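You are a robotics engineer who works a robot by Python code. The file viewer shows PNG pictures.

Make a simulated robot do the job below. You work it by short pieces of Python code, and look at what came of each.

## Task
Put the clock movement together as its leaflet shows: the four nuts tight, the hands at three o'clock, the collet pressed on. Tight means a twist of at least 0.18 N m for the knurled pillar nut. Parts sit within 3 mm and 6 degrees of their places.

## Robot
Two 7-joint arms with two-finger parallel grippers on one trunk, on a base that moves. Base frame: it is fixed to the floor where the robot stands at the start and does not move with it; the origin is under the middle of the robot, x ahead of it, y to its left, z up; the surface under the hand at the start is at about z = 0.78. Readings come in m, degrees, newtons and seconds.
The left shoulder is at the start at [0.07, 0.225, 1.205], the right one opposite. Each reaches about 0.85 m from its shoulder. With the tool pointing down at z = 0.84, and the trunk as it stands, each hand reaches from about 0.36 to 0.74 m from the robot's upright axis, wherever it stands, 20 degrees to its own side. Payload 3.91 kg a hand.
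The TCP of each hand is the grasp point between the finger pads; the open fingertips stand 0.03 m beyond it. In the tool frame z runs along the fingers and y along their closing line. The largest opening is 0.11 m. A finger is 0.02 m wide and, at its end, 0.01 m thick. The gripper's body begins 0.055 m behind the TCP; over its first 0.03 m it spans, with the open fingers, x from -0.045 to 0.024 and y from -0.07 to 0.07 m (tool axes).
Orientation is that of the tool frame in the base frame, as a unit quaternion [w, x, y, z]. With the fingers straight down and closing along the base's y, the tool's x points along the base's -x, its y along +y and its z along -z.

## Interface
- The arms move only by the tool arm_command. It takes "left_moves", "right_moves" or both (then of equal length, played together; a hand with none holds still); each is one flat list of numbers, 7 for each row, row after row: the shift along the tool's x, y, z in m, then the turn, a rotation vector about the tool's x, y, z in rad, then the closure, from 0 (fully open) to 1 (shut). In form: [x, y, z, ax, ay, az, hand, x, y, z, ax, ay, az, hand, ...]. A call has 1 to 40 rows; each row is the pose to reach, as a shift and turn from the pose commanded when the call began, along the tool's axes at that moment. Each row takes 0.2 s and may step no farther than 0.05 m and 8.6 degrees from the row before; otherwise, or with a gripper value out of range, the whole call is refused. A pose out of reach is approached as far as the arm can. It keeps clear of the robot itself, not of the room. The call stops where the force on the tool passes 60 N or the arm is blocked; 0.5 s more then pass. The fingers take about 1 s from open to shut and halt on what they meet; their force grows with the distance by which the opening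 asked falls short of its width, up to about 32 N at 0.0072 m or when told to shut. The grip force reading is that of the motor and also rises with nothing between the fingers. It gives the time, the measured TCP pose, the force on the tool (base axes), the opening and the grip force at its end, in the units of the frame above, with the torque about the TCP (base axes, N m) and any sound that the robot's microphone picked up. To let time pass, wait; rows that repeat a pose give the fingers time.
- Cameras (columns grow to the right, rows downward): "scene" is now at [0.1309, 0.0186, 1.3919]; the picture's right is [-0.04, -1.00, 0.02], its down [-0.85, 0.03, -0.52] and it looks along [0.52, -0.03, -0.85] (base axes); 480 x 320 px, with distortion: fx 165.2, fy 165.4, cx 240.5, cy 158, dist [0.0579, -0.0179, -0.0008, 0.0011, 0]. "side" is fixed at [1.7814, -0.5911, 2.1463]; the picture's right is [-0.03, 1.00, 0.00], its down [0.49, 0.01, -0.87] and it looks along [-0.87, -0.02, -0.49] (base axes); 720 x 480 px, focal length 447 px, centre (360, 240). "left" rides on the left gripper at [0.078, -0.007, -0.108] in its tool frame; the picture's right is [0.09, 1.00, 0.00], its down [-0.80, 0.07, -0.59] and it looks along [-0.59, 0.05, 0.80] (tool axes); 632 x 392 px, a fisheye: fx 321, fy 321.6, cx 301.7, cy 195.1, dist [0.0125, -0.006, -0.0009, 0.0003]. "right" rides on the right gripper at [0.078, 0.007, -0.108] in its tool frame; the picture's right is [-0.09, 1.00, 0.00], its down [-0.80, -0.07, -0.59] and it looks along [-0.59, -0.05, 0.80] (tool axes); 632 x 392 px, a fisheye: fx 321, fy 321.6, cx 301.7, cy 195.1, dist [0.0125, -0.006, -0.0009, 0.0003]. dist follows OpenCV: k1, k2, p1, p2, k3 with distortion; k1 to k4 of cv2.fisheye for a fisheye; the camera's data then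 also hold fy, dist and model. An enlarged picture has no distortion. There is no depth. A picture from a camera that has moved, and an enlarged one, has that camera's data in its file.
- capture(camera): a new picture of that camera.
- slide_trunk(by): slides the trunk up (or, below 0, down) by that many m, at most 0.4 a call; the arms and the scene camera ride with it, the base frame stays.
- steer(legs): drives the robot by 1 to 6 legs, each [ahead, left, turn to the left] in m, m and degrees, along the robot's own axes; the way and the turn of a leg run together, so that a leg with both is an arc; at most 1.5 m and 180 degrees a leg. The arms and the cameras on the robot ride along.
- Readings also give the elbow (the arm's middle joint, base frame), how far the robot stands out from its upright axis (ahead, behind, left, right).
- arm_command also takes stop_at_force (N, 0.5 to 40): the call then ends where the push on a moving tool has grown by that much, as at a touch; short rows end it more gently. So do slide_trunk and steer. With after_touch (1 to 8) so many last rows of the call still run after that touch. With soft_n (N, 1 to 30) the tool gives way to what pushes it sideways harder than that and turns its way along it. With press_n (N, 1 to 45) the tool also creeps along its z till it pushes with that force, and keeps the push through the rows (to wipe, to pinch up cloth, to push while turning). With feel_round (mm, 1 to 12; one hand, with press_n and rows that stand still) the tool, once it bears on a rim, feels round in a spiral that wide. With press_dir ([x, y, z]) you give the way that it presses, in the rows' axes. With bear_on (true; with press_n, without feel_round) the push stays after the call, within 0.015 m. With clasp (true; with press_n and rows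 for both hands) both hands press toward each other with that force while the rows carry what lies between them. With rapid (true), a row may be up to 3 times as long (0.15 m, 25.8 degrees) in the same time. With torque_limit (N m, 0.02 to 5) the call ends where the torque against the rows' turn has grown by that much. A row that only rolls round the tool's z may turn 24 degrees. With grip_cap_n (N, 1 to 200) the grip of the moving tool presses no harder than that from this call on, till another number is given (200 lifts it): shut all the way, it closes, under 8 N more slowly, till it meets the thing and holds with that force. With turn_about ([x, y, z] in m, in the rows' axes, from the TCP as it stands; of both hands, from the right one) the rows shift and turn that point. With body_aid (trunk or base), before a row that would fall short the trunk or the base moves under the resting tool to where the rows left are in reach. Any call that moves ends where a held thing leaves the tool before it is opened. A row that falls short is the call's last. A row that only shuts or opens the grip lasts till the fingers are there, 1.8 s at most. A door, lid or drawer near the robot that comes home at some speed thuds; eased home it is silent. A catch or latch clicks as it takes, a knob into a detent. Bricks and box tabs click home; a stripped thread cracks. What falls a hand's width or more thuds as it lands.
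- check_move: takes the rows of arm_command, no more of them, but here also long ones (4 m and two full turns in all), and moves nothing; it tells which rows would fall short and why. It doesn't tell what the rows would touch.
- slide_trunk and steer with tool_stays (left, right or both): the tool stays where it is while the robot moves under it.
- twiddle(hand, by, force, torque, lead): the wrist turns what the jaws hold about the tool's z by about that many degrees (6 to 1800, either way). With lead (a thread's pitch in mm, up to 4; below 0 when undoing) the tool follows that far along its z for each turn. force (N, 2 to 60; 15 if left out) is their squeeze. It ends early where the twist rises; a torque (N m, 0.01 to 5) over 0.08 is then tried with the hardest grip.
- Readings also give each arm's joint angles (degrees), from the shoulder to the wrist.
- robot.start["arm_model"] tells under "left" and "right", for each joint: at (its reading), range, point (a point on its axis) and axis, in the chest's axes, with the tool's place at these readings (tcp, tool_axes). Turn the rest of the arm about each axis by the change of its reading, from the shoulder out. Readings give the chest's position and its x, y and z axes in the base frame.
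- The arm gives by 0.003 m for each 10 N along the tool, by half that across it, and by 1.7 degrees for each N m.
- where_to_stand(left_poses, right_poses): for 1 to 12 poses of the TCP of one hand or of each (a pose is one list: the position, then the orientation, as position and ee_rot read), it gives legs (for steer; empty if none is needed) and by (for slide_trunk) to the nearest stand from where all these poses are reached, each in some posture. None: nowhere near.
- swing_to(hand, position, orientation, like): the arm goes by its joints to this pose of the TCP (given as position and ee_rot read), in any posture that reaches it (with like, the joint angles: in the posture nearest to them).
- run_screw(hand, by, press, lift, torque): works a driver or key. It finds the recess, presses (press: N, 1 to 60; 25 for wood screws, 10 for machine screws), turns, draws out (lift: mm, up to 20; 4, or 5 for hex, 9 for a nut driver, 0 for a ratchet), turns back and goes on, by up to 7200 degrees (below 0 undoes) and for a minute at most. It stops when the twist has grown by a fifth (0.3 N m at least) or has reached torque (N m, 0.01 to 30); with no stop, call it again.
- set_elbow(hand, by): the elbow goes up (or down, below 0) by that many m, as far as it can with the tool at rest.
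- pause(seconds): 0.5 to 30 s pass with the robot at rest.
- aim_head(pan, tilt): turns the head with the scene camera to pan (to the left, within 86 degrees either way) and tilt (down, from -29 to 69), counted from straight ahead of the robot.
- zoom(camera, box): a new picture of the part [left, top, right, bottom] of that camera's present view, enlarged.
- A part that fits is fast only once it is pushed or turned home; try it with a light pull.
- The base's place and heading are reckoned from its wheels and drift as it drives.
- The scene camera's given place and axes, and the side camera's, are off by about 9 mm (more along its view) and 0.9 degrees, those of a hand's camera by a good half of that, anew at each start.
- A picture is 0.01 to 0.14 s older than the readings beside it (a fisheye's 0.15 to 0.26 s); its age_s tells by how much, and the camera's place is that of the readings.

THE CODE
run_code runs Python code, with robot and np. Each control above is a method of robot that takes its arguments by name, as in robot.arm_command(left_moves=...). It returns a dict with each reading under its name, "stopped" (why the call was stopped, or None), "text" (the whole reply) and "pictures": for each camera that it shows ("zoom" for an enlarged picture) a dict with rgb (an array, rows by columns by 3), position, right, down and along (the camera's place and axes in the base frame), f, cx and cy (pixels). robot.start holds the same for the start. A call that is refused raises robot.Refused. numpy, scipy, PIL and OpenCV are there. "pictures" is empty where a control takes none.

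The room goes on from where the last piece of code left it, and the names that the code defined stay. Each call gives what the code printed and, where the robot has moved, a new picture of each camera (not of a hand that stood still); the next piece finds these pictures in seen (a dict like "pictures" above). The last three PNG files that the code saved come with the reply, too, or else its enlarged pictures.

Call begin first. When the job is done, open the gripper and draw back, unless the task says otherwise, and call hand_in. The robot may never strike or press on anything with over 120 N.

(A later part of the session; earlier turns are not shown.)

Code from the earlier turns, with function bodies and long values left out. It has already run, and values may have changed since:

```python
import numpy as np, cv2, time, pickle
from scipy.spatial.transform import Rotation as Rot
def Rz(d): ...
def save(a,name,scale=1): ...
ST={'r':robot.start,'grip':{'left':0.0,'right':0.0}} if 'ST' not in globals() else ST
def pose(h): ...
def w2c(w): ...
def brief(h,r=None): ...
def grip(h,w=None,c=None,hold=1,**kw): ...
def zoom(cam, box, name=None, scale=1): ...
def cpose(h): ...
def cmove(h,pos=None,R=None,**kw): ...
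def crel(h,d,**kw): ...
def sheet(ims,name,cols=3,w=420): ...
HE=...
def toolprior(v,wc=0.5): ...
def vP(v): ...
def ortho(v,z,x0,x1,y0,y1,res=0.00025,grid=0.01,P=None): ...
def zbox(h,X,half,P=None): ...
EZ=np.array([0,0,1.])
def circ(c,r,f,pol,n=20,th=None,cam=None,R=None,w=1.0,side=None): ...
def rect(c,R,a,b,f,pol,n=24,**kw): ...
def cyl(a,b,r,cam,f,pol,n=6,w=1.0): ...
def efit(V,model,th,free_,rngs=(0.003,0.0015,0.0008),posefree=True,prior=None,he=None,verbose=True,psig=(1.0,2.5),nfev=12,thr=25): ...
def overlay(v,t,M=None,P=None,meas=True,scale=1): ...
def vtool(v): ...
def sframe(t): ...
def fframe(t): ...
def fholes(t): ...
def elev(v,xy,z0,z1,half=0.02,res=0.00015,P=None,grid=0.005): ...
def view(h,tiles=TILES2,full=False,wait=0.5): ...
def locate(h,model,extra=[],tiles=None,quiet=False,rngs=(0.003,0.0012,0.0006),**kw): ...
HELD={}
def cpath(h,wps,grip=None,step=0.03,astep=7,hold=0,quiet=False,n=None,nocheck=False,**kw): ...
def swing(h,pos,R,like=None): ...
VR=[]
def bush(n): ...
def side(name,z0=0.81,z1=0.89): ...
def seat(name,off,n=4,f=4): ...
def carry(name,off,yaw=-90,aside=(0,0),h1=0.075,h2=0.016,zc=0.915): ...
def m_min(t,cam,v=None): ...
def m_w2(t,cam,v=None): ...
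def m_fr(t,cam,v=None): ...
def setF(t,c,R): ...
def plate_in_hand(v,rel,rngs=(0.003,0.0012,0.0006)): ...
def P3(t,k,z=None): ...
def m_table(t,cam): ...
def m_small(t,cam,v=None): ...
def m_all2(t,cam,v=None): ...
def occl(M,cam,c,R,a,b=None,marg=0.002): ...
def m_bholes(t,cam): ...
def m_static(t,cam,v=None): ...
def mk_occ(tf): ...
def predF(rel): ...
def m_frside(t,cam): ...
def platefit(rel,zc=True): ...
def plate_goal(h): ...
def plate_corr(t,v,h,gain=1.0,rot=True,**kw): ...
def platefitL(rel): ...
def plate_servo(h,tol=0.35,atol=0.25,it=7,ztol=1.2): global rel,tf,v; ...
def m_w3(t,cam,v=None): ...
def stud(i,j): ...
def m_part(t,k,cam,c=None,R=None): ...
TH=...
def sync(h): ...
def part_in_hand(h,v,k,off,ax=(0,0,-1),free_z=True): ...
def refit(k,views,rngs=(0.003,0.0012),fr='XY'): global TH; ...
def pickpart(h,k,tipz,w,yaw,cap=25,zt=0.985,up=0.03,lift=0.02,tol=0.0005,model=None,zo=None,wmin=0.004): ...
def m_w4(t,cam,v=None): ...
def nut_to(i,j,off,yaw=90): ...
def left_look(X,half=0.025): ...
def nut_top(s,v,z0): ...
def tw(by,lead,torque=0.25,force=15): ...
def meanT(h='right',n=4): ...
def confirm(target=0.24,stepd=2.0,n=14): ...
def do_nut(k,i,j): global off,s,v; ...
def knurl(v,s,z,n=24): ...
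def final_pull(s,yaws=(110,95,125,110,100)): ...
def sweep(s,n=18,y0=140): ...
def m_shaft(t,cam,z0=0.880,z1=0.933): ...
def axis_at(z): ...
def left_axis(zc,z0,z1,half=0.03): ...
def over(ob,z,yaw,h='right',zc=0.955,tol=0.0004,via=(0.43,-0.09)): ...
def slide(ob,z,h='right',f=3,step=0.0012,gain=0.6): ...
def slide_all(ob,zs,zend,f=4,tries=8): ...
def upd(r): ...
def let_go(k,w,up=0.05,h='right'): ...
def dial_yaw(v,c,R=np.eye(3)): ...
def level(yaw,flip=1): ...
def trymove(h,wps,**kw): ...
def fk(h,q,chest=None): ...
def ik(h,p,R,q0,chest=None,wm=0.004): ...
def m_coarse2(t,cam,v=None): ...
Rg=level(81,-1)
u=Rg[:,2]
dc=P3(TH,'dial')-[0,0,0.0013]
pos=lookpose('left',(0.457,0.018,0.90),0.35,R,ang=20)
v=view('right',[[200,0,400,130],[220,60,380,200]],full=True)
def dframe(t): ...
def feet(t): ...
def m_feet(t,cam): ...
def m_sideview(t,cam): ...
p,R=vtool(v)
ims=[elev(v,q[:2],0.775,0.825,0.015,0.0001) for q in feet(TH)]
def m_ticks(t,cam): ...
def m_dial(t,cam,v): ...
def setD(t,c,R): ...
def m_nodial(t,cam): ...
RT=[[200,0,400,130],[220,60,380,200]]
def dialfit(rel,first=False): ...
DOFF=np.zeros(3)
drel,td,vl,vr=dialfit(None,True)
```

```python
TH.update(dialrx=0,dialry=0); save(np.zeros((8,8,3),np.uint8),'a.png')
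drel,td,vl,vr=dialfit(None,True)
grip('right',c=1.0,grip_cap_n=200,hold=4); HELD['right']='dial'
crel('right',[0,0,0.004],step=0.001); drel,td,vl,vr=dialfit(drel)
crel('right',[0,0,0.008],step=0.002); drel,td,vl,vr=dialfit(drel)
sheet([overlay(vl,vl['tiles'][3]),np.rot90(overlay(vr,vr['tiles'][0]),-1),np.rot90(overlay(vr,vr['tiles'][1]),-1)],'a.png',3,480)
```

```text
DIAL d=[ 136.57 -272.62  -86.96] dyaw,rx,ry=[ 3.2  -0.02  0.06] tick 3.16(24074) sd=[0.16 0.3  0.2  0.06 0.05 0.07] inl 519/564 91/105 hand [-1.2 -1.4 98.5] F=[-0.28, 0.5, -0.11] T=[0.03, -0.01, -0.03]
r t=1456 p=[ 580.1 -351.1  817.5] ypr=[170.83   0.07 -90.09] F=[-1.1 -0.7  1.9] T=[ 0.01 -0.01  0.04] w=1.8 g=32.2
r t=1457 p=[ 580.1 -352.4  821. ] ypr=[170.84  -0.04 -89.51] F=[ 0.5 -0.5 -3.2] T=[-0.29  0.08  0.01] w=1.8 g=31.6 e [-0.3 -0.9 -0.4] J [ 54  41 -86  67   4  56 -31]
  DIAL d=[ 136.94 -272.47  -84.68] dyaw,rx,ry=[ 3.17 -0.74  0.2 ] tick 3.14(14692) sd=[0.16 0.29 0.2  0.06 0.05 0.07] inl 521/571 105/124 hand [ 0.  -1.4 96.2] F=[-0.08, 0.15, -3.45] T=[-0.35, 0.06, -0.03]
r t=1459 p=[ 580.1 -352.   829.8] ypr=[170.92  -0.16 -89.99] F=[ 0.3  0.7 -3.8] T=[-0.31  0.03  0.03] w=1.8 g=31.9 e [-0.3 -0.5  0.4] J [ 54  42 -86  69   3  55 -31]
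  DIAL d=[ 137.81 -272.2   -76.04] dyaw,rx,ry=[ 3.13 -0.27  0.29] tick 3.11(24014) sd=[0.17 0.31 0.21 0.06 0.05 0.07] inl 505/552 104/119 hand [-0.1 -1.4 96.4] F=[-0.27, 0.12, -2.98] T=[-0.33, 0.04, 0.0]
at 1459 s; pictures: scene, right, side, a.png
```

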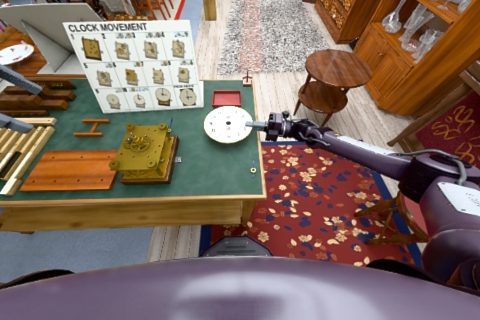

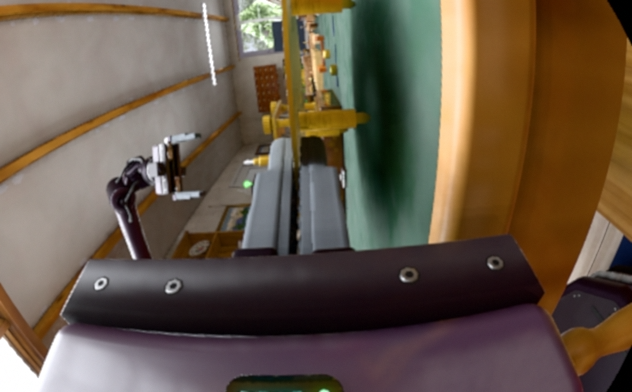

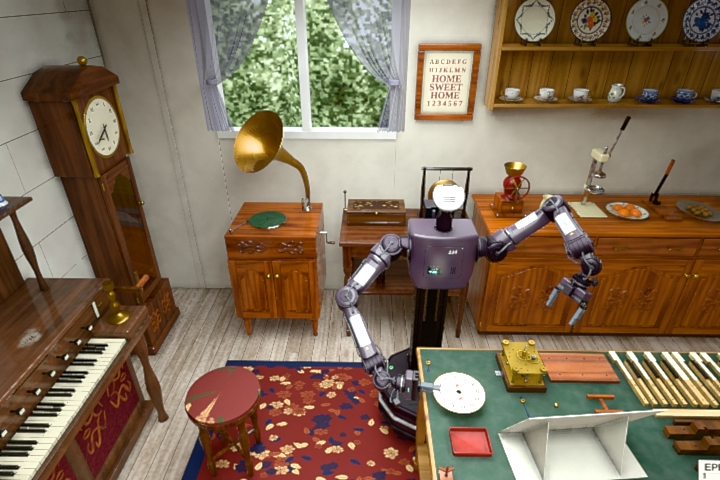

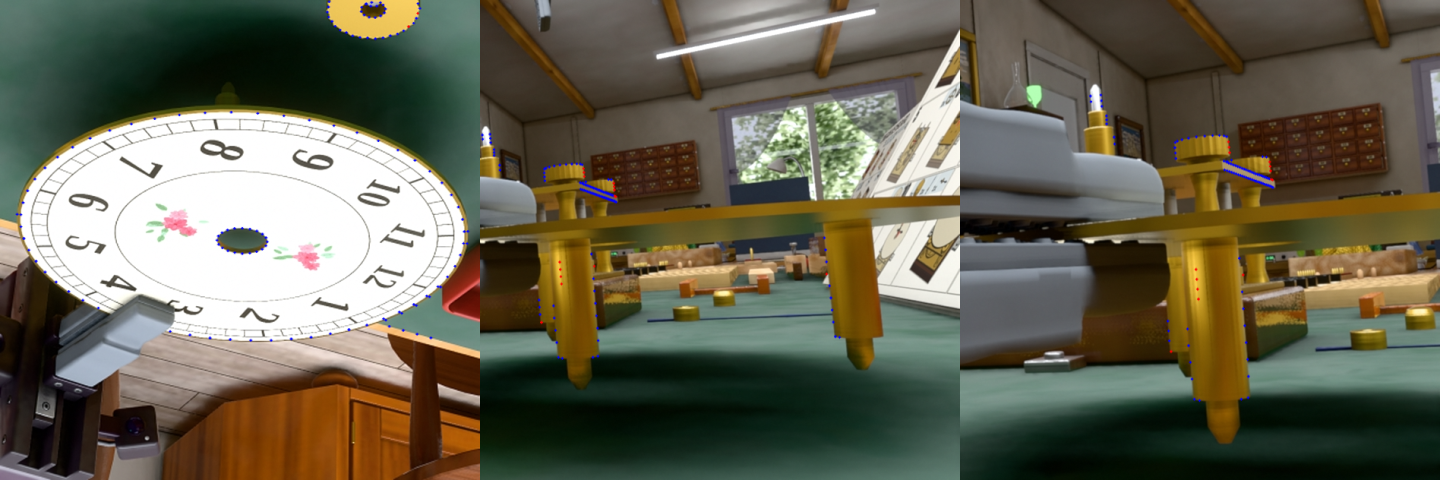

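```python
def dial_goal(h): c,R=fframe(TH); return c+EZ*(0.0308+h),R
def dial_corr(t,vr,h,gain=1.0,rot=True,via=None,**kw):
    c,R=dframe(t); cg,Rg_=dial_goal(h); dR=Rot.from_rotvec(Rot.from_matrix(Rg_@R.T).as_rotvec()*gain*rot).as_matrix()
    dc_=(cg-c)*np.array([gain,gain,1]); dp=c+dc_+dR@(vr['p']-c)-vr['p']; cp,cR=cpose('right')
    return cpath('right',([(cp+via,None)] if via is not None else [])+[(cp+dp,dR@cR)],**kw)
crel('right',[0,0,0.08],step=0.008,quiet=True); crel('right',[-0.02,0,0.078],step=0.008)
td=setD(td,dframe(td)[0]+[-0.02,0,0.158],dframe(td)[1]); vr['p']=vr['p']+[-0.02,0,0.158]
dial_corr(td,vr,0.080,step=0.009)
drel,td,vl,vr=dialfit(drel)
sheet([overlay(vl,vl['tiles'][3]),np.rot90(overlay(vr,vr['tiles'][0]),-1),np.rot90(overlay(vr,vr['tiles'][1]),-1)],'a.png',3,420)
```

```text
r t=1464 p=[ 561.1 -353.   987.6] ypr=[171.    -0.08 -89.99] F=[ 1.1 -0.3 -2.9] T=[-0.33  0.04  0.02] w=1.8 g=32.1 e [ 0.7 -1.5  0.2] J [ 66  57 -82  94  -2  44 -20]
r t=1472 p=[438.2 -77.9 984. ] ypr=[168.07   0.2  -90.43] F=[-1.3 -0.3 -2.8] T=[-0.32  0.04  0.01] w=1.8 g=32.3 e [ 0.8  0.4 -0.9] J [ 60  27 -87 107   4   0 -29]
  DIAL d=[ 1.1   1.62 80.21] dyaw,rx,ry=[ 0.27  0.25 -0.12] tick 0.24(16885) sd=[0.13 0.23 0.2  0.1  0.07 0.09] inl 276/314 39/41 hand [ 0.1 -1.7 96.3] F=[-0.8, 0.06, -3.3] T=[-0.32, 0.04, -0.02]
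at 1473 s; pictures: scene, right, side, a.png
```

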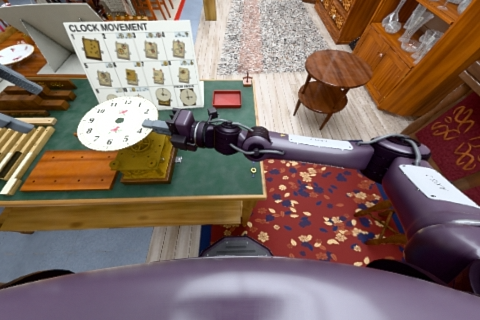

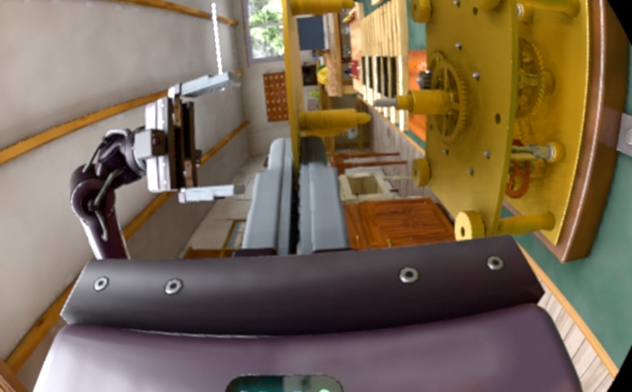

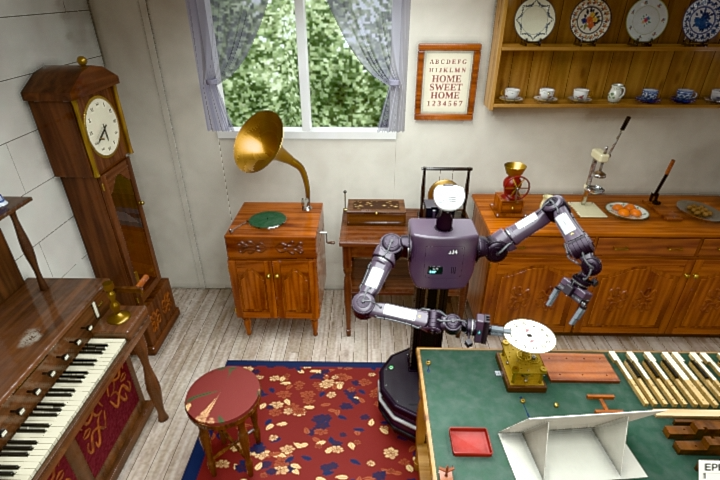

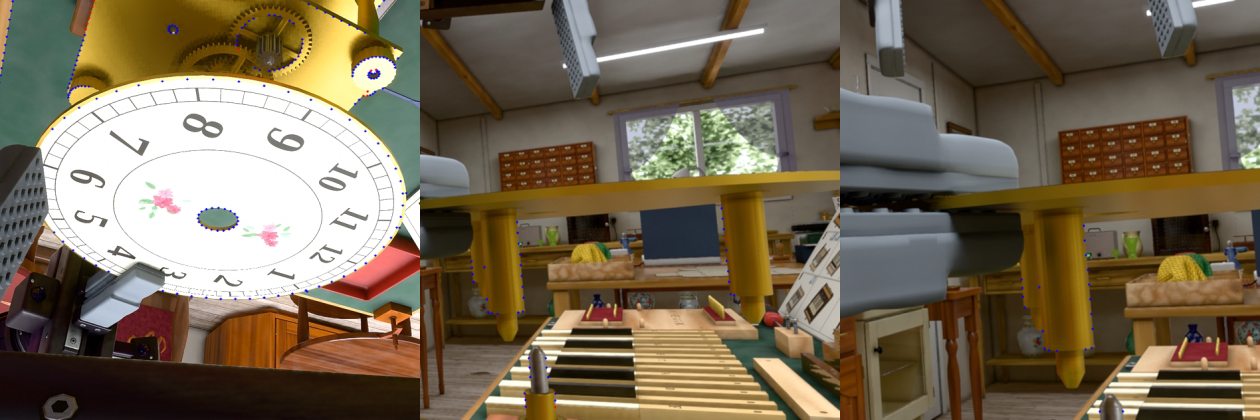

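```python
RT=[[270,0,480,230],[290,60,420,190],[280,0,400,70]]
for h in (0.045,0.022):
    r=dial_corr(td,vr,h,gain=0.8,step=0.003,stop_at_force=3,quiet=True); drel,td,vl,vr=dialfit(drel)
    if r.get('stopped'): raise Exception('touch')
def dial_servo(h,tol=0.4,it=7):
    global drel,td,vl,vr
    for i in range(it):
        a=np.array([td['dialyaw']-TH['fyaw'],td['dialrx'],td['dialry']]); d=(dframe(td)[0]-dial_goal(h)[0])*1e3
        if np.linalg.norm(d[:2])<tol and abs(d[2])<1.2 and abs(a[0])<0.25 and np.abs(a[1:]).max()<0.4: return True
        dial_corr(td,vr,h,gain=0.7,rot=bool(abs(a[0])>0.2 or np.abs(a[1:]).max()>0.35),step=0.0015,quiet=True); drel,td,vl,vr=dialfit(drel)
    return False
print(dial_servo(0.011))
sheet([overlay(vl,vl['tiles'][3]),np.rot90(overlay(vr,vr['tiles'][0]),-1),np.rot90(vr['tiles'][1]['rgb'],-1)],'a.png',3,480)
```

```text
DIAL d=[ 1.2  -1.11 44.9 ] dyaw,rx,ry=[-0.38 -0.04  0.09] tick -0.35(21016) sd=[0.09 0.16 0.18 0.07 0.07 0.09] inl 219/292 60/77 hand [ 0.1 -1.6 97.5] F=[-0.01, -0.22, -3.32] T=[-0.29, 0.07, -0.01]
  DIAL d=[-1.06 -0.23 22.32] dyaw,rx,ry=[-0.01 -0.58 -0.03] tick -0.06(13427) sd=[0.11 0.2  0.19 0.08 0.09 0.09] inl 156/210 46/61 hand [ 0.2 -1.4 96.5] F=[0.15, -0.11, -2.8] T=[-0.29, 0.05, 0.01]
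  DIAL d=[-0.25 -1.09 10.89] dyaw,rx,ry=[-0.04 -0.24  0.14] tick -0.09(13531) sd=[0.12 0.23 0.23 0.08 0.1  0.09] inl 154/202 45/54 hand [ 0.1 -1.  96.8] F=[-0.22, -0.13, -2.95] T=[-0.32, 0.07, 0.01]
  DIAL d=[ 0.03 -1.5  10.66] dyaw,rx,ry=[ 0.02  0.29 -0.02] tick -0.02(19314) sd=[0.1  0.22 0.25 0.07 0.08 0.09] inl 181/201 47/60 hand [ 0.1 -2.1 96.7] F=[-0.07, 0.14, -2.88] T=[-0.26, 0.07, 0.03]
  DIAL d=[-1.13 -0.22 11.39] dyaw,rx,ry=[0.13 0.34 0.02] tick 0.09(21144) sd=[0.11 0.22 0.22 0.08 0.08 0.08] inl 183/201 45/54 hand [ 0.2 -1.7 96.1] F=[0.16, -0.11, -3.39] T=[-0.3, 0.09, -0.01]
  DIAL d=[ 0.04  1.54 12.02] dyaw,rx,ry=[ 0.01 -0.16  0.31] tick -0.03(11764) sd=[0.13 0.25 0.27 0.09 0.1  0.09] inl 145/200 68/81 hand [ 0.3 -0.4 96.8] F=[-0.18, 0.03, -3.09] T=[-0.32, 0.04, 0.02]
  DIAL d=[ 0.17 -1.32  9.6 ] dyaw,rx,ry=[0.   0.32 0.04] tick -0.06(20725) sd=[0.1  0.23 0.22 0.08 0.08 0.09] inl 183/226 46/52 hand [ 0.2 -0.4 96.3] F=[0.06, -0.15, -3.44] T=[-0.32, 0.05, 0.01]
  DIAL d=[ 0.54 -0.8  12.01] dyaw,rx,ry=[0.06 0.34 0.08] tick -0.01(18573) sd=[0.12 0.23 0.3  0.08 0.08 0.08] inl 172/208 39/47 hand [ 0.2 -1.7 96.1] F=[-0.04, -0.23, -3.42] T=[-0.3, 0.08, 0.03]
  DIAL d=[-0.03 -0.59  9.88] dyaw,rx,ry=[0.03 0.28 0.05] tick -0.03(17204) sd=[0.1  0.24 0.31 0.08 0.09 0.09] inl 183/205 53/59 hand [ 0.2 -2.6 96.4] F=[-0.04, 0.26, -3.12] T=[-0.29, 0.09, -0.01]
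False
at 1487 s; pictures: scene, right, side, a.png
```

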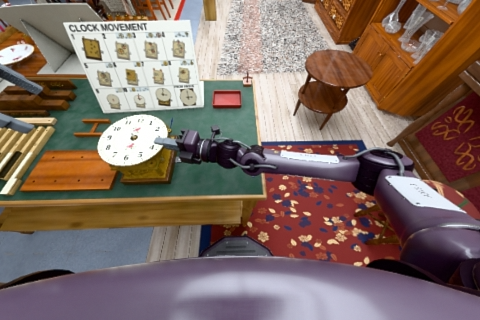

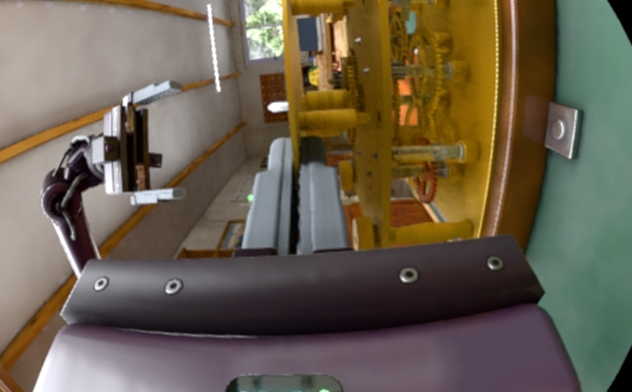

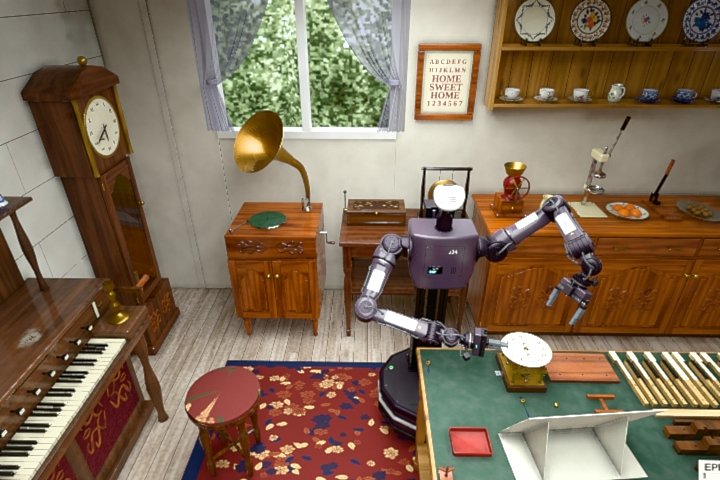

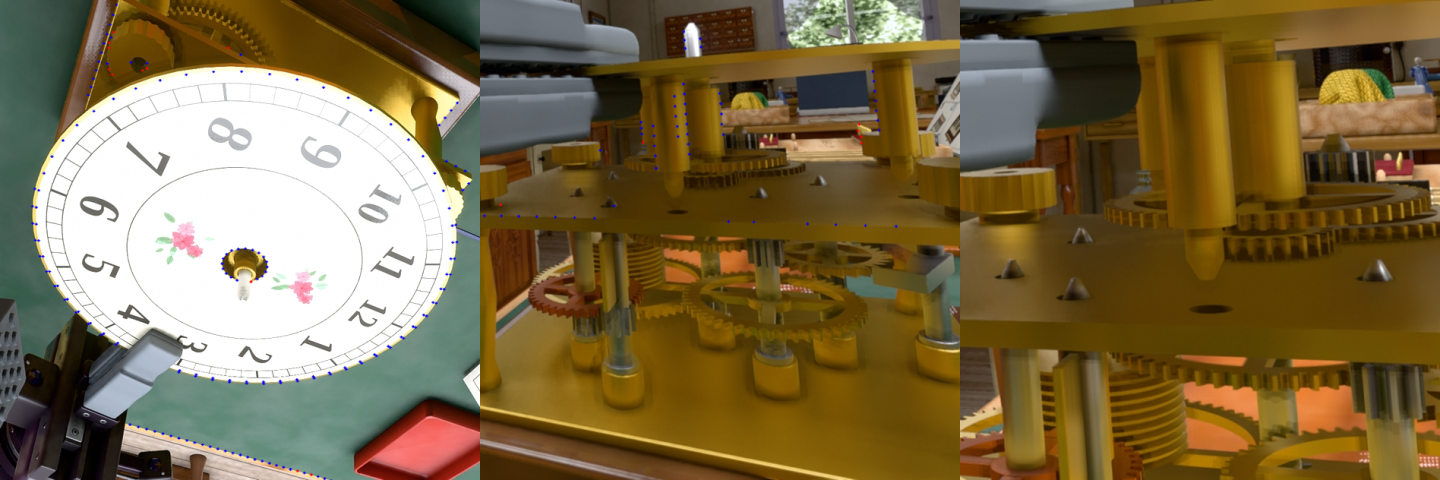

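```python
def pins_look():
    upd(robot.pause(seconds=0.5)); ims=[]
    for b in ([335,85,405,155],[322,0,382,60]):
        t=zoom('right',b); im=np.rot90(t['rgb'],-1).astype(np.float32); ims.append(np.clip(im*255/np.percentile(im,98),0,255).astype(np.uint8))
    print(brief('right'),ST['r']['right_mean force']); return ims
r=crel('right',[0,0,-0.0035],step=0.0005,stop_at_force=2); ims=pins_look()
if not r.get('stopped'):
    r=crel('right',[0,0,-0.003],step=0.0005,stop_at_force=2); ims+=pins_look()
sheet(ims,'a.png',4,380)
```

```text
r t=1489 p=[436.4 -76.9 911.5] ypr=[167.9    0.03 -90.49] F=[-0.6  0.1 -2.8] T=[-0.3   0.05  0.01] w=1.8 g=32.2 e [-0.5 -0.7  0.5] J [ 54  24 -91  99   9   6 -35]
r t=1490 p=[436.5 -76.8 911.6] ypr=[167.9    0.03 -90.49] F=[-0.4  0.3 -2.4] T=[-0.32  0.1  -0.01] w=1.8 g=32.5 [0.45, 0.31, -3.36]
(resync) r t=1491 p=[436.5 -77.  911. ] ypr=[167.9    0.32 -90.85] F=[ 1.2 -0.8 -1.3] T=[-0.21  0.01  0.  ] w=1.8 g=32.5 STOP:stopped in row 5 (right hand): the force on the tool changed by as much as was asked; the commanded pose now lies on the row's line, as far along as the tool got e [-0.4 -0.8  3. ] J [ 53  24 -91  99   9   6 -36]
r t=1492 p=[436.7 -75.6 910.5] ypr=[167.9    0.32 -90.85] F=[ 0.1 -0.9 -0.3] T=[-0.22  0.03  0.  ] w=1.8 g=32.3 [0.08, -0.06, -0.36]
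at 1492 s; pictures: scene, right, side, a.png
```

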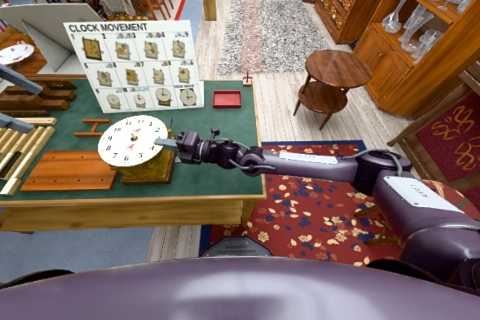

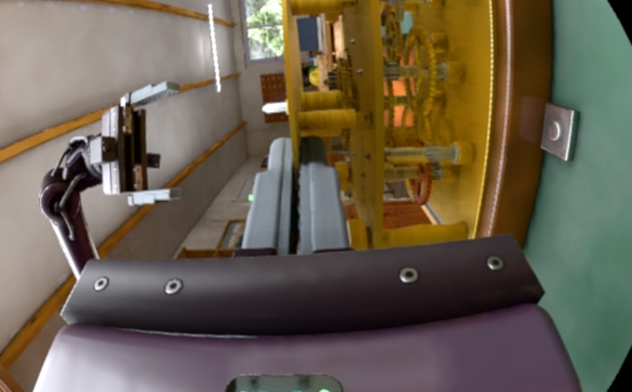

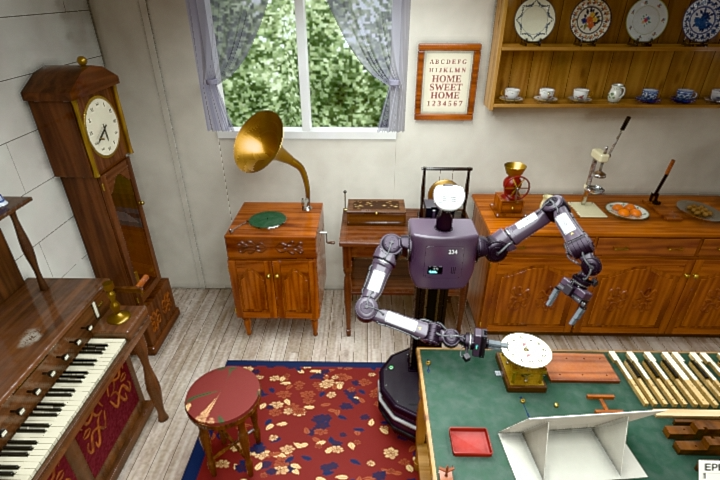

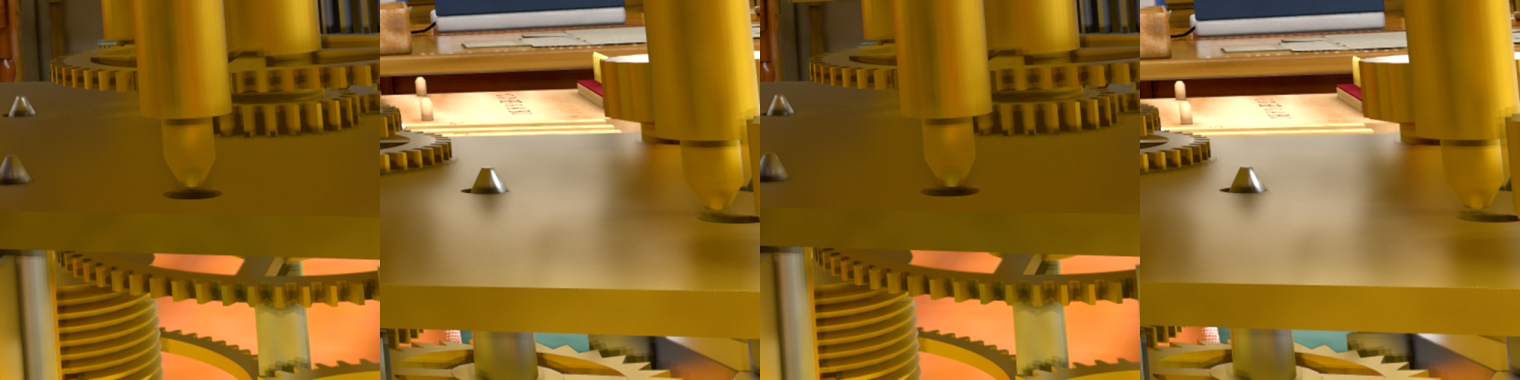

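```python
def m_side2(t,cam):
    c,R=fframe(t); o=[m_sideview(t,cam)]
    for x,y,r in fholes(t)[-3:-1]: o.append(circ(c+R@np.array([x,y,0])*1e-3,r*1e-3,0,-1,24,R=R))
    for b in ('third','escape','fly','copper','anchor'):
        q=bush(b); o.append(cyl(q+EZ*0.038,q+EZ*0.044,0.0035,cam,4,0,3,w=0.5)); 
    cs,Rs=sframe(t); o.append(rect(cs,Rs,0.085,0.065,4,0,26,cam=cam,side='near',w=0.7))
    return np.vstack(o)
def m_feet2(t,cam):
    c,R=dframe(t); u=R[:,2]*1e-3; o=[]
    for q in feet(t)[:2]:
        o+=[cyl(q-u*5,q-u*29,0.00495,cam,4,0,8),circ(q-u*t['footh'],0.00495,4,0,24,R=R,cam=cam,side='near',w=0.7),cyl(q-u*31.5,q-u*34.5,0.0027,cam,4,0,3)]
    return np.vstack(o+[circ(c,0.095,4,0,120,R=R,cam=cam,side='near',w=0.5)])
def dialfit2(t0,hprior=None):
    upd(robot.pause(seconds=0.5)); vr=view('right',[[270,0,480,230],[300,65,420,185],[290,0,390,70],[420,0,560,230]],wait=0); c,Rd=dframe(t0)
    Rt_=Rd@drel[1].T; pt_=c-Rt_@np.array([0.0001,-0.0014,0.0964]); vr['P']=(pt_+Rt_@HE['right'][0],Rt_@HE['right'][1])
    efit([vr],lambda tt,cam,vv:m_side2(tt,cam),TH,[],rngs=(0.003,0.0012,0.0006),thr=7,verbose=False,psig=(3,4))
    p,R=vtool(vr); t=setD(t0,p+R@np.array([0.0001,-0.0014,0.0964]),R@drel[1])
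    t=efit([vr],lambda tt,cam,vv:np.vstack([m_side2(tt,cam),m_feet2(tt,cam)]),t,['dialX','dialY','dialZ','dialrx','dialry','dialyaw'],rngs=(0.001,0.0005),thr=7,verbose=False,psig=(3,4),prior=dict(dialX=0.5,dialY=0.5,dialZ=0.5,dialrx=0.2,dialry=0.2,dialyaw=0.2))
    vr['p'],vr['R']=vtool(vr); cf,_=fframe(TH); c,Rd=dframe(t)
    print(f"  R-only d={np.round((c-cf-EZ*0.0308)*1e3,2)} {np.round([t['dialyaw']-TH['fyaw'],t['dialrx'],t['dialry']],2)} sd={np.round(t['_sd'][:6],2)} inl {vr['nin']}/{vr['nall']} F={ST['r']['right_mean force']}")
    return t,vr
t0=dict(td); t0['dialZ']=TH['fz']+30.8+7.7; t0['dialY']+=2.5
td,vr=dialfit2(t0)
c,Rd=dframe(td); stat=lambda tt,cam,vv=None: occl(m_nodial(tt,cam),cam,c,Rd,0.097)
vl=locate('left',stat,extra=[zbox('left',c,0.10,vP(ST['vleft'])),zbox('left',c+EZ*0.01,0.022,vP(ST['vleft']))],wait=0,rngs=(0.002,0.0008))
t=efit([dict(vl)],lambda tt,cam,vv:m_dial(tt,cam,vv),td,['dialX','dialY'],rngs=(0.003,0.001),posefree=False); print(TH['fx'],TH['fy'])
sheet([np.rot90(overlay(vr,vr['tiles'][0]),-1),np.rot90(overlay(vr,vr['tiles'][1]),-1),ortho(vl,td['dialZ']*1e-3,0.437,0.477,-0.0014,0.0386,0.0001,grid=0.005)],'a.png',3,480)
```

```text
R-only d=[-0.26  2.33  8.6 ] [ 0.07  0.32 -0.15] sd=[0.15 0.37 0.19 0.18 0.14 0.17] inl 145/151 F=[-0.37, -0.99, -0.37]
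  vis p=[ 416.62  140.76 1085.46] ypr=[-68.16 -23.85  -0.07] inl 66/91 sd=[0.55 0.31 0.47] vs cmd [1.1 1.5 0.6]
dialX=455.91(0.11) dialY=22.04(0.09) | inl ['51/105'] med 0.306
456.5238359939639 18.584095244102617
at 1492 s; pictures: scene, side, a.png
```

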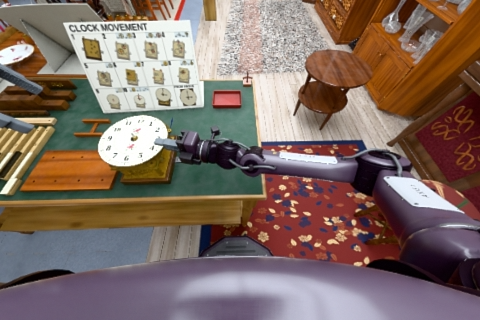

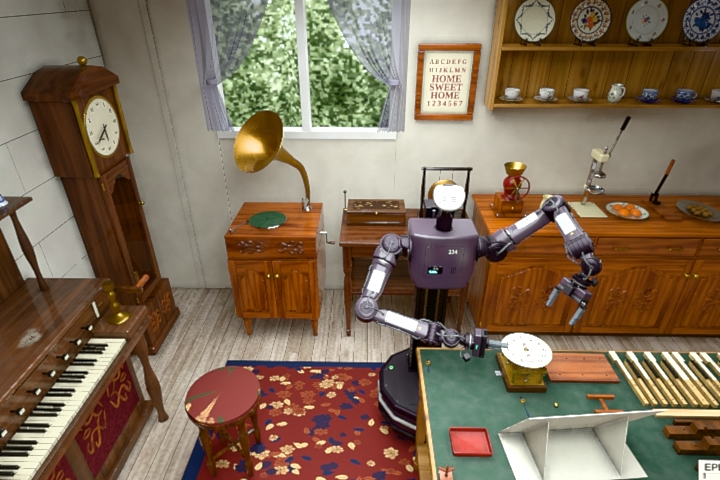

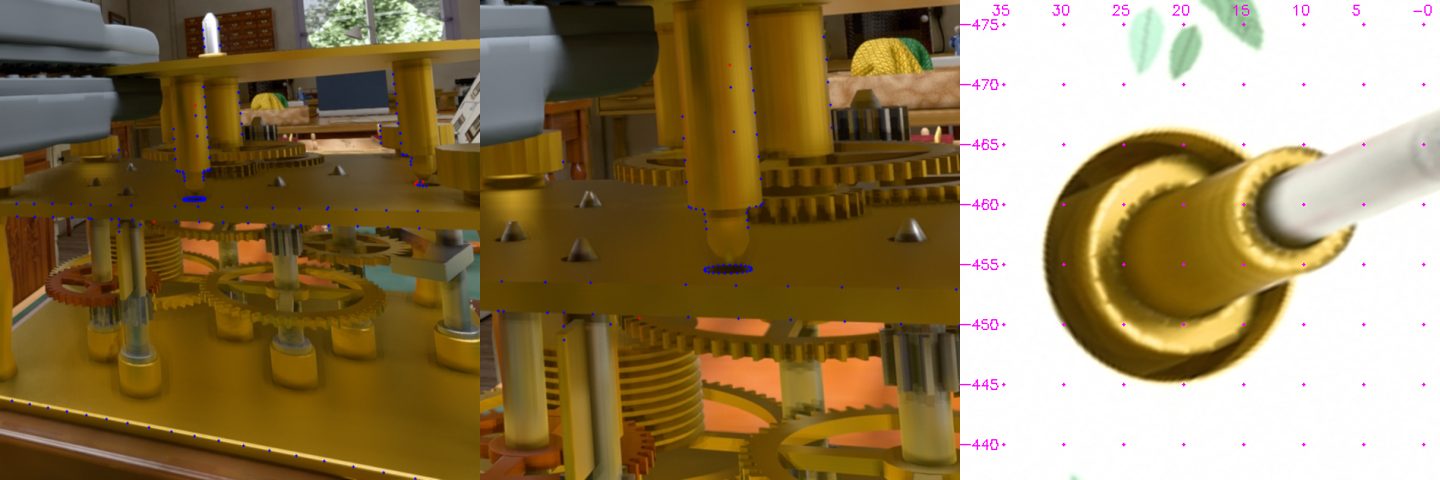

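```python
def shift(d,**kw):
    global td,vr
    r=crel('right',d,**kw); t0=dict(td); t0['dialX']+=d[0]*1e3; t0['dialY']+=d[1]*1e3; t0['dialZ']+=d[2]*1e3 if not r.get('stopped') else d[2]*500; td,vr=dialfit2(t0); return r,(dframe(td)[0]-dial_goal(0)[0])
r,d=shift([0,0,0.002],quiet=True)
for i in range(6):
    if np.linalg.norm(d[:2]-[0,-0.0002])<0.0006: break
    r,d=shift([-d[0]*0.8,(-d[1]-0.0002)*0.8,max(0,0.0098-d[2])],quiet=True)
r,d=shift([0,0,0.0055-d[2]],step=0.0005,stop_at_force=2.5); ims=pins_look()
if d[2]<0.0072:
    r,d=shift([-d[0]*0.5,-d[1]*0.5,-0.002-d[2]],step=0.0005,stop_at_force=3.5); ims+=pins_look()
sheet(ims,'a.png',4,380)
```

```text
R-only d=[-1.02  2.3  11.06] [ 0.12  0.21 -0.07] sd=[0.15 0.37 0.19 0.18 0.14 0.17] inl 151/153 F=[0.02, -0.3, -3.29]
  R-only d=[ 0.05  0.19 10.65] [0.1  0.22 0.02] sd=[0.15 0.37 0.19 0.18 0.14 0.17] inl 156/162 F=[-0.04, 0.18, -3.15]
(resync) r t=1498 p=[438.1 -79.6 908.2] ypr=[167.82   0.11 -90.5 ] F=[ 0.  -1.6 -3.1] T=[-0.31  0.05 -0.02] w=1.8 g=32.2 STOP:stopped in row 10 (right hand): the force on the tool changed by as much as was asked; the commanded pose now lies on the row's line, as far along as the tool got e [ 0.8 -0.6 -0.7] J [ 53  25 -91  99   9   6 -36]
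  R-only d=[ 0.48 -1.13  6.23] [ 0.08  0.22 -0.  ] sd=[0.16 0.37 0.2  0.18 0.15 0.17] inl 138/152 F=[0.03, -1.3, -2.59]
r t=1499 p=[438.2 -79.5 908.4] ypr=[167.82   0.11 -90.5 ] F=[ 0.6 -0.8 -3.2] T=[-0.32  0.08  0.  ] w=1.8 g=31.8 [-0.21, -0.99, -2.65]
(resync) r t=1500 p=[438.1 -79.5 908.2] ypr=[167.83   0.26 -90.6 ] F=[ 0.4 -2.4 -1.9] T=[-0.34  0.   -0.04] w=1.8 g=32.2 STOP:stopped in row 6 (right hand): the force on the tool changed by as much as was asked; the commanded pose now lies on the row's line, as far along as the tool got e [ 0.2 -0.5  7.2] J [ 53  25 -91  99   9   6 -36]
  R-only d=[-0.35  6.72  0.98] [0.24 0.28 0.01] sd=[0.17 0.39 0.21 0.18 0.15 0.17] inl 91/99 F=[-0.69, -2.68, -1.24]
r t=1501 p=[438.1 -79.5 908.3] ypr=[167.83   0.26 -90.6 ] F=[-0.4 -3.8 -2. ] T=[-0.33  0.07 -0.05] w=1.8 g=32.1 [0.14, -2.93, -1.01]
at 1501 s; pictures: scene, right, side, a.png
```

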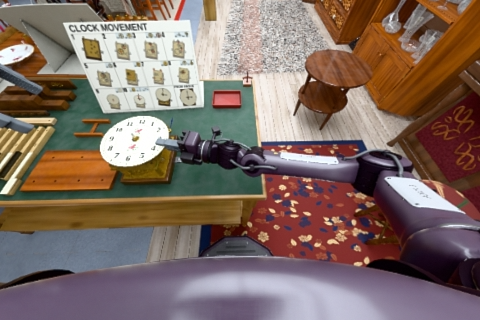

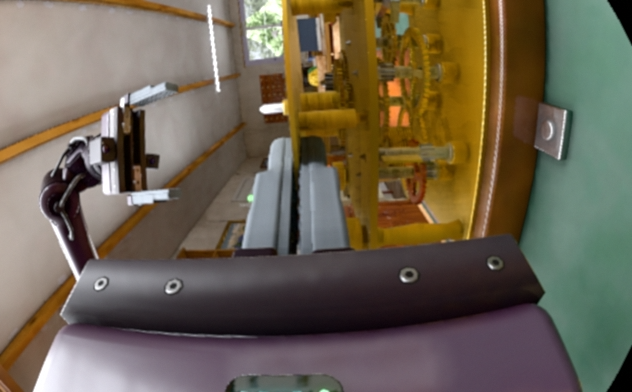

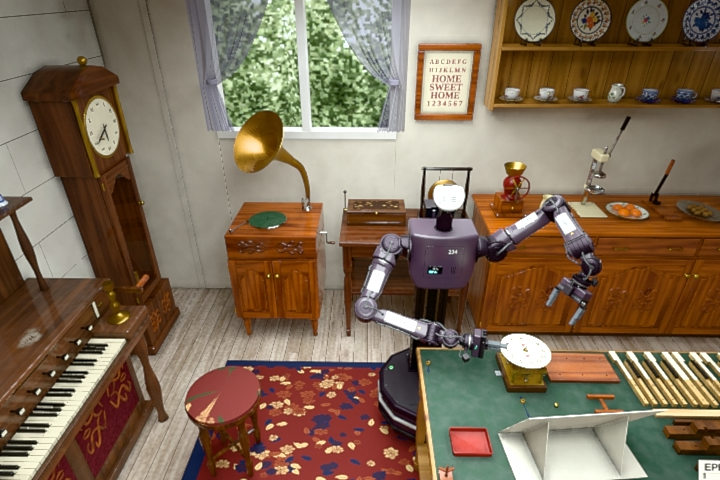

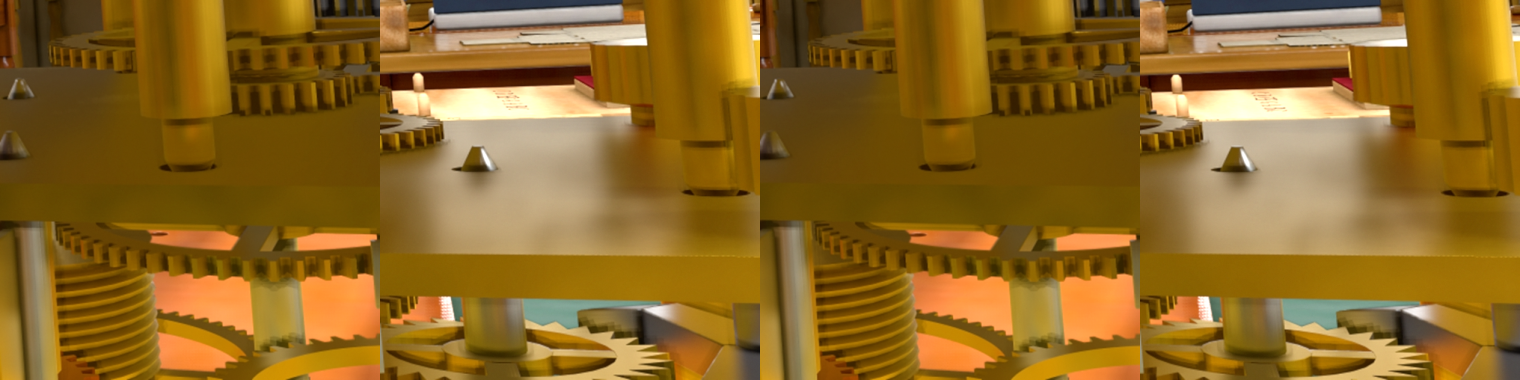

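```python
W0=-3.2
for i in range(7):
    F=np.array(upd(robot.pause(seconds=0.8))['right_mean force']); z=pose('right')[0][2]
    print(i,'F',F,'z',round(z*1e3,1),ST['r']['right_torque'])
    if z<0.9040 and F[2]>-1.0: break
    lat=np.clip(F[:2]*0.00022,-0.0008,0.0008)*(np.abs(F[:2])>0.6)
    if np.abs(lat).max()>0: crel('right',[lat[0],lat[1],0],quiet=True)
    crel('right',[0,0,-0.002],step=0.0004,stop_at_force=4.5,quiet=True)
sheet(pins_look(),'a.png',2,380)
```

```text
0 F [-0.35 -3.17 -1.73] z 908.2 [-0.35, 0.06, -0.06]
1 F [-0.03 -2.55 -3.11] z 905.5 [-0.34, 0.06, -0.08]
2 F [-0.17 -0.05 -3.12] z 904.5 [-0.31, 0.09, -0.03]
3 F [-0.04 -0.22 -1.43] z 903.1 [-0.26, 0.05, -0.02]
(resync) r t=1510 p=[437.8 -79.2 903. ] ypr=[167.82   0.24 -90.84] F=[-0.7 -0.9  0. ] T=[-0.16 -0.01 -0.04] w=1.8 g=31.6 STOP:stopped in row 5 (right hand): the force on the tool changed by as much as was asked; the commanded pose now lies on the row's line, as far along as the tool got e [-0.3  1.6  1.8] J [ 52  25 -91  98   9   7 -36]
4 F [ 0.38 -0.13  0.13] z 903.0 [-0.17, 0.0, -0.07]
r t=1512 p=[437.8 -79.2 903. ] ypr=[167.82   0.24 -90.84] F=[ 0.  -1.3  0.3] T=[-0.16  0.   -0.04] w=1.8 g=32.4 [0.27, 0.28, -0.56]
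at 1512 s; pictures: scene, right, side, a.png
```

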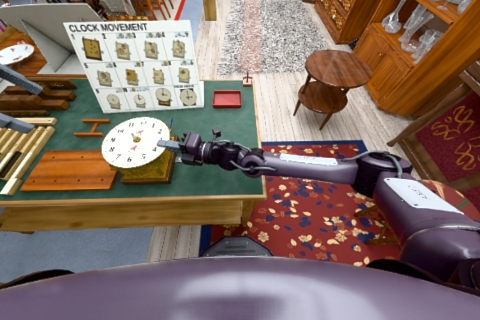

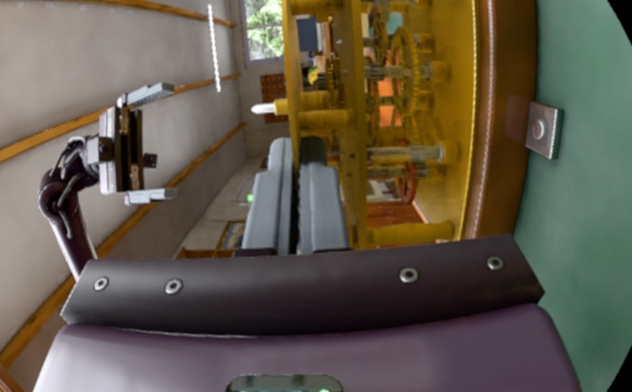

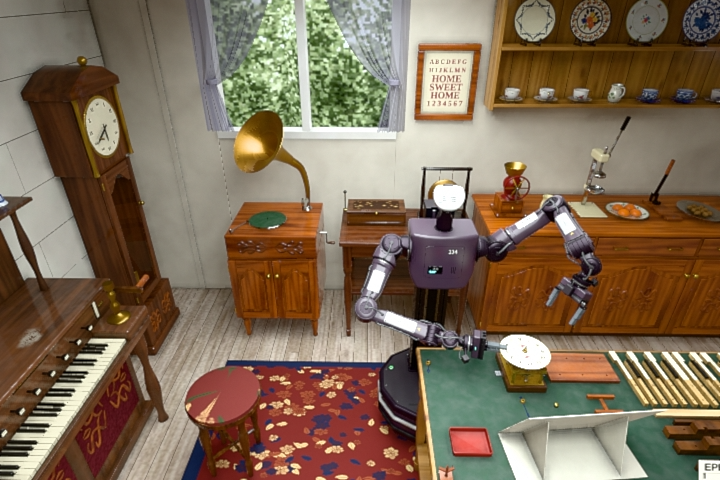

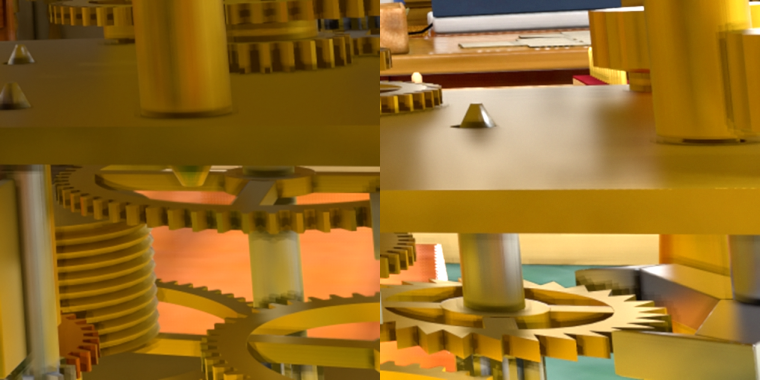

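```python
grip('right',0.016,hold=2); HELD['right']=None
u=cpose('right')[1][:,2]
crel('right',-u*0.045,step=0.003,stop_at_force=3)
crel('right',-u*0.06+[0,0,0.005],step=0.01)
cg,Rg_=dial_goal(0); TH=setD(TH,cg,Rg_)
def m_w6(t,cam,v=None):
    c,R=dframe(t); return np.vstack([occl(m_nodial(t,cam),cam,c,R,0.095),m_part(t,'dial',cam,c,R)])
upd(robot.pause(seconds=0.5)); vr=view('right',[[270,0,480,230],[280,20,420,160]],wait=0)
vl=locate('left',m_w6,extra=[zbox('left',cg,0.10,vP(ST['vleft']))],wait=0)
efit([vr],lambda tt,cam,vv:m_side2(tt,cam),TH,[],rngs=(0.003,0.0012,0.0006),thr=7,psig=(3,4))
print(dial_yaw(vl,cg,Rg_))
sheet([elev(vr,q[:2],0.865,0.915,0.015,0.00012) for q in feet(TH)]+[elev(vr,cg[:2],0.895,0.945,0.015,0.00012)],'a.png',4,260)
sheet([ortho(VR[8],0.7825,0.375,0.465,-0.365,-0.315,0.00015,grid=0.005),ortho(VR[2],0.7825,0.56,0.68,-0.035,0.015,0.00015,grid=0.005)],'b.png',2,333)
```

```text
r t=1513 p=[436.9 -80.1 900.6] ypr=[167.74   0.16 -90.83] F=[0.8 0.6 0.7] T=[ 0.01  0.02 -0.03] w=16.0 g=0.0
r t=1516 p=[ 428.7 -123.9  901.6] ypr=[167.74   0.16 -90.83] F=[ 0.3 -0.1 -0.1] T=[ 0.01  0.02 -0.01] w=16.0 g=0.0 e [ 0.3 -0.7 -2. ] J [ 52  33 -91 105   9   9 -37]
r t=1519 p=[ 415.1 -183.   906.6] ypr=[167.74   0.16 -90.83] F=[ 0.4 -0.2 -0.4] T=[ 0.03 -0.02  0.01] w=16.0 g=0.0 e [-0.8 -1.1 -1.4] J [ 51  44 -91 112   9  13 -37]
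  vis p=[ 415.64  143.16 1087.16] ypr=[-68.16 -23.86   0.08] inl 205/243 sd=[0.18 0.13 0.15] vs cmd [0.1 3.9 2.3]
 | inl ['54/71'] med 0.072
(0.0, -3.55, 15802, 3600)
at 1520 s; pictures: scene, right, side, a.png, b.png
```

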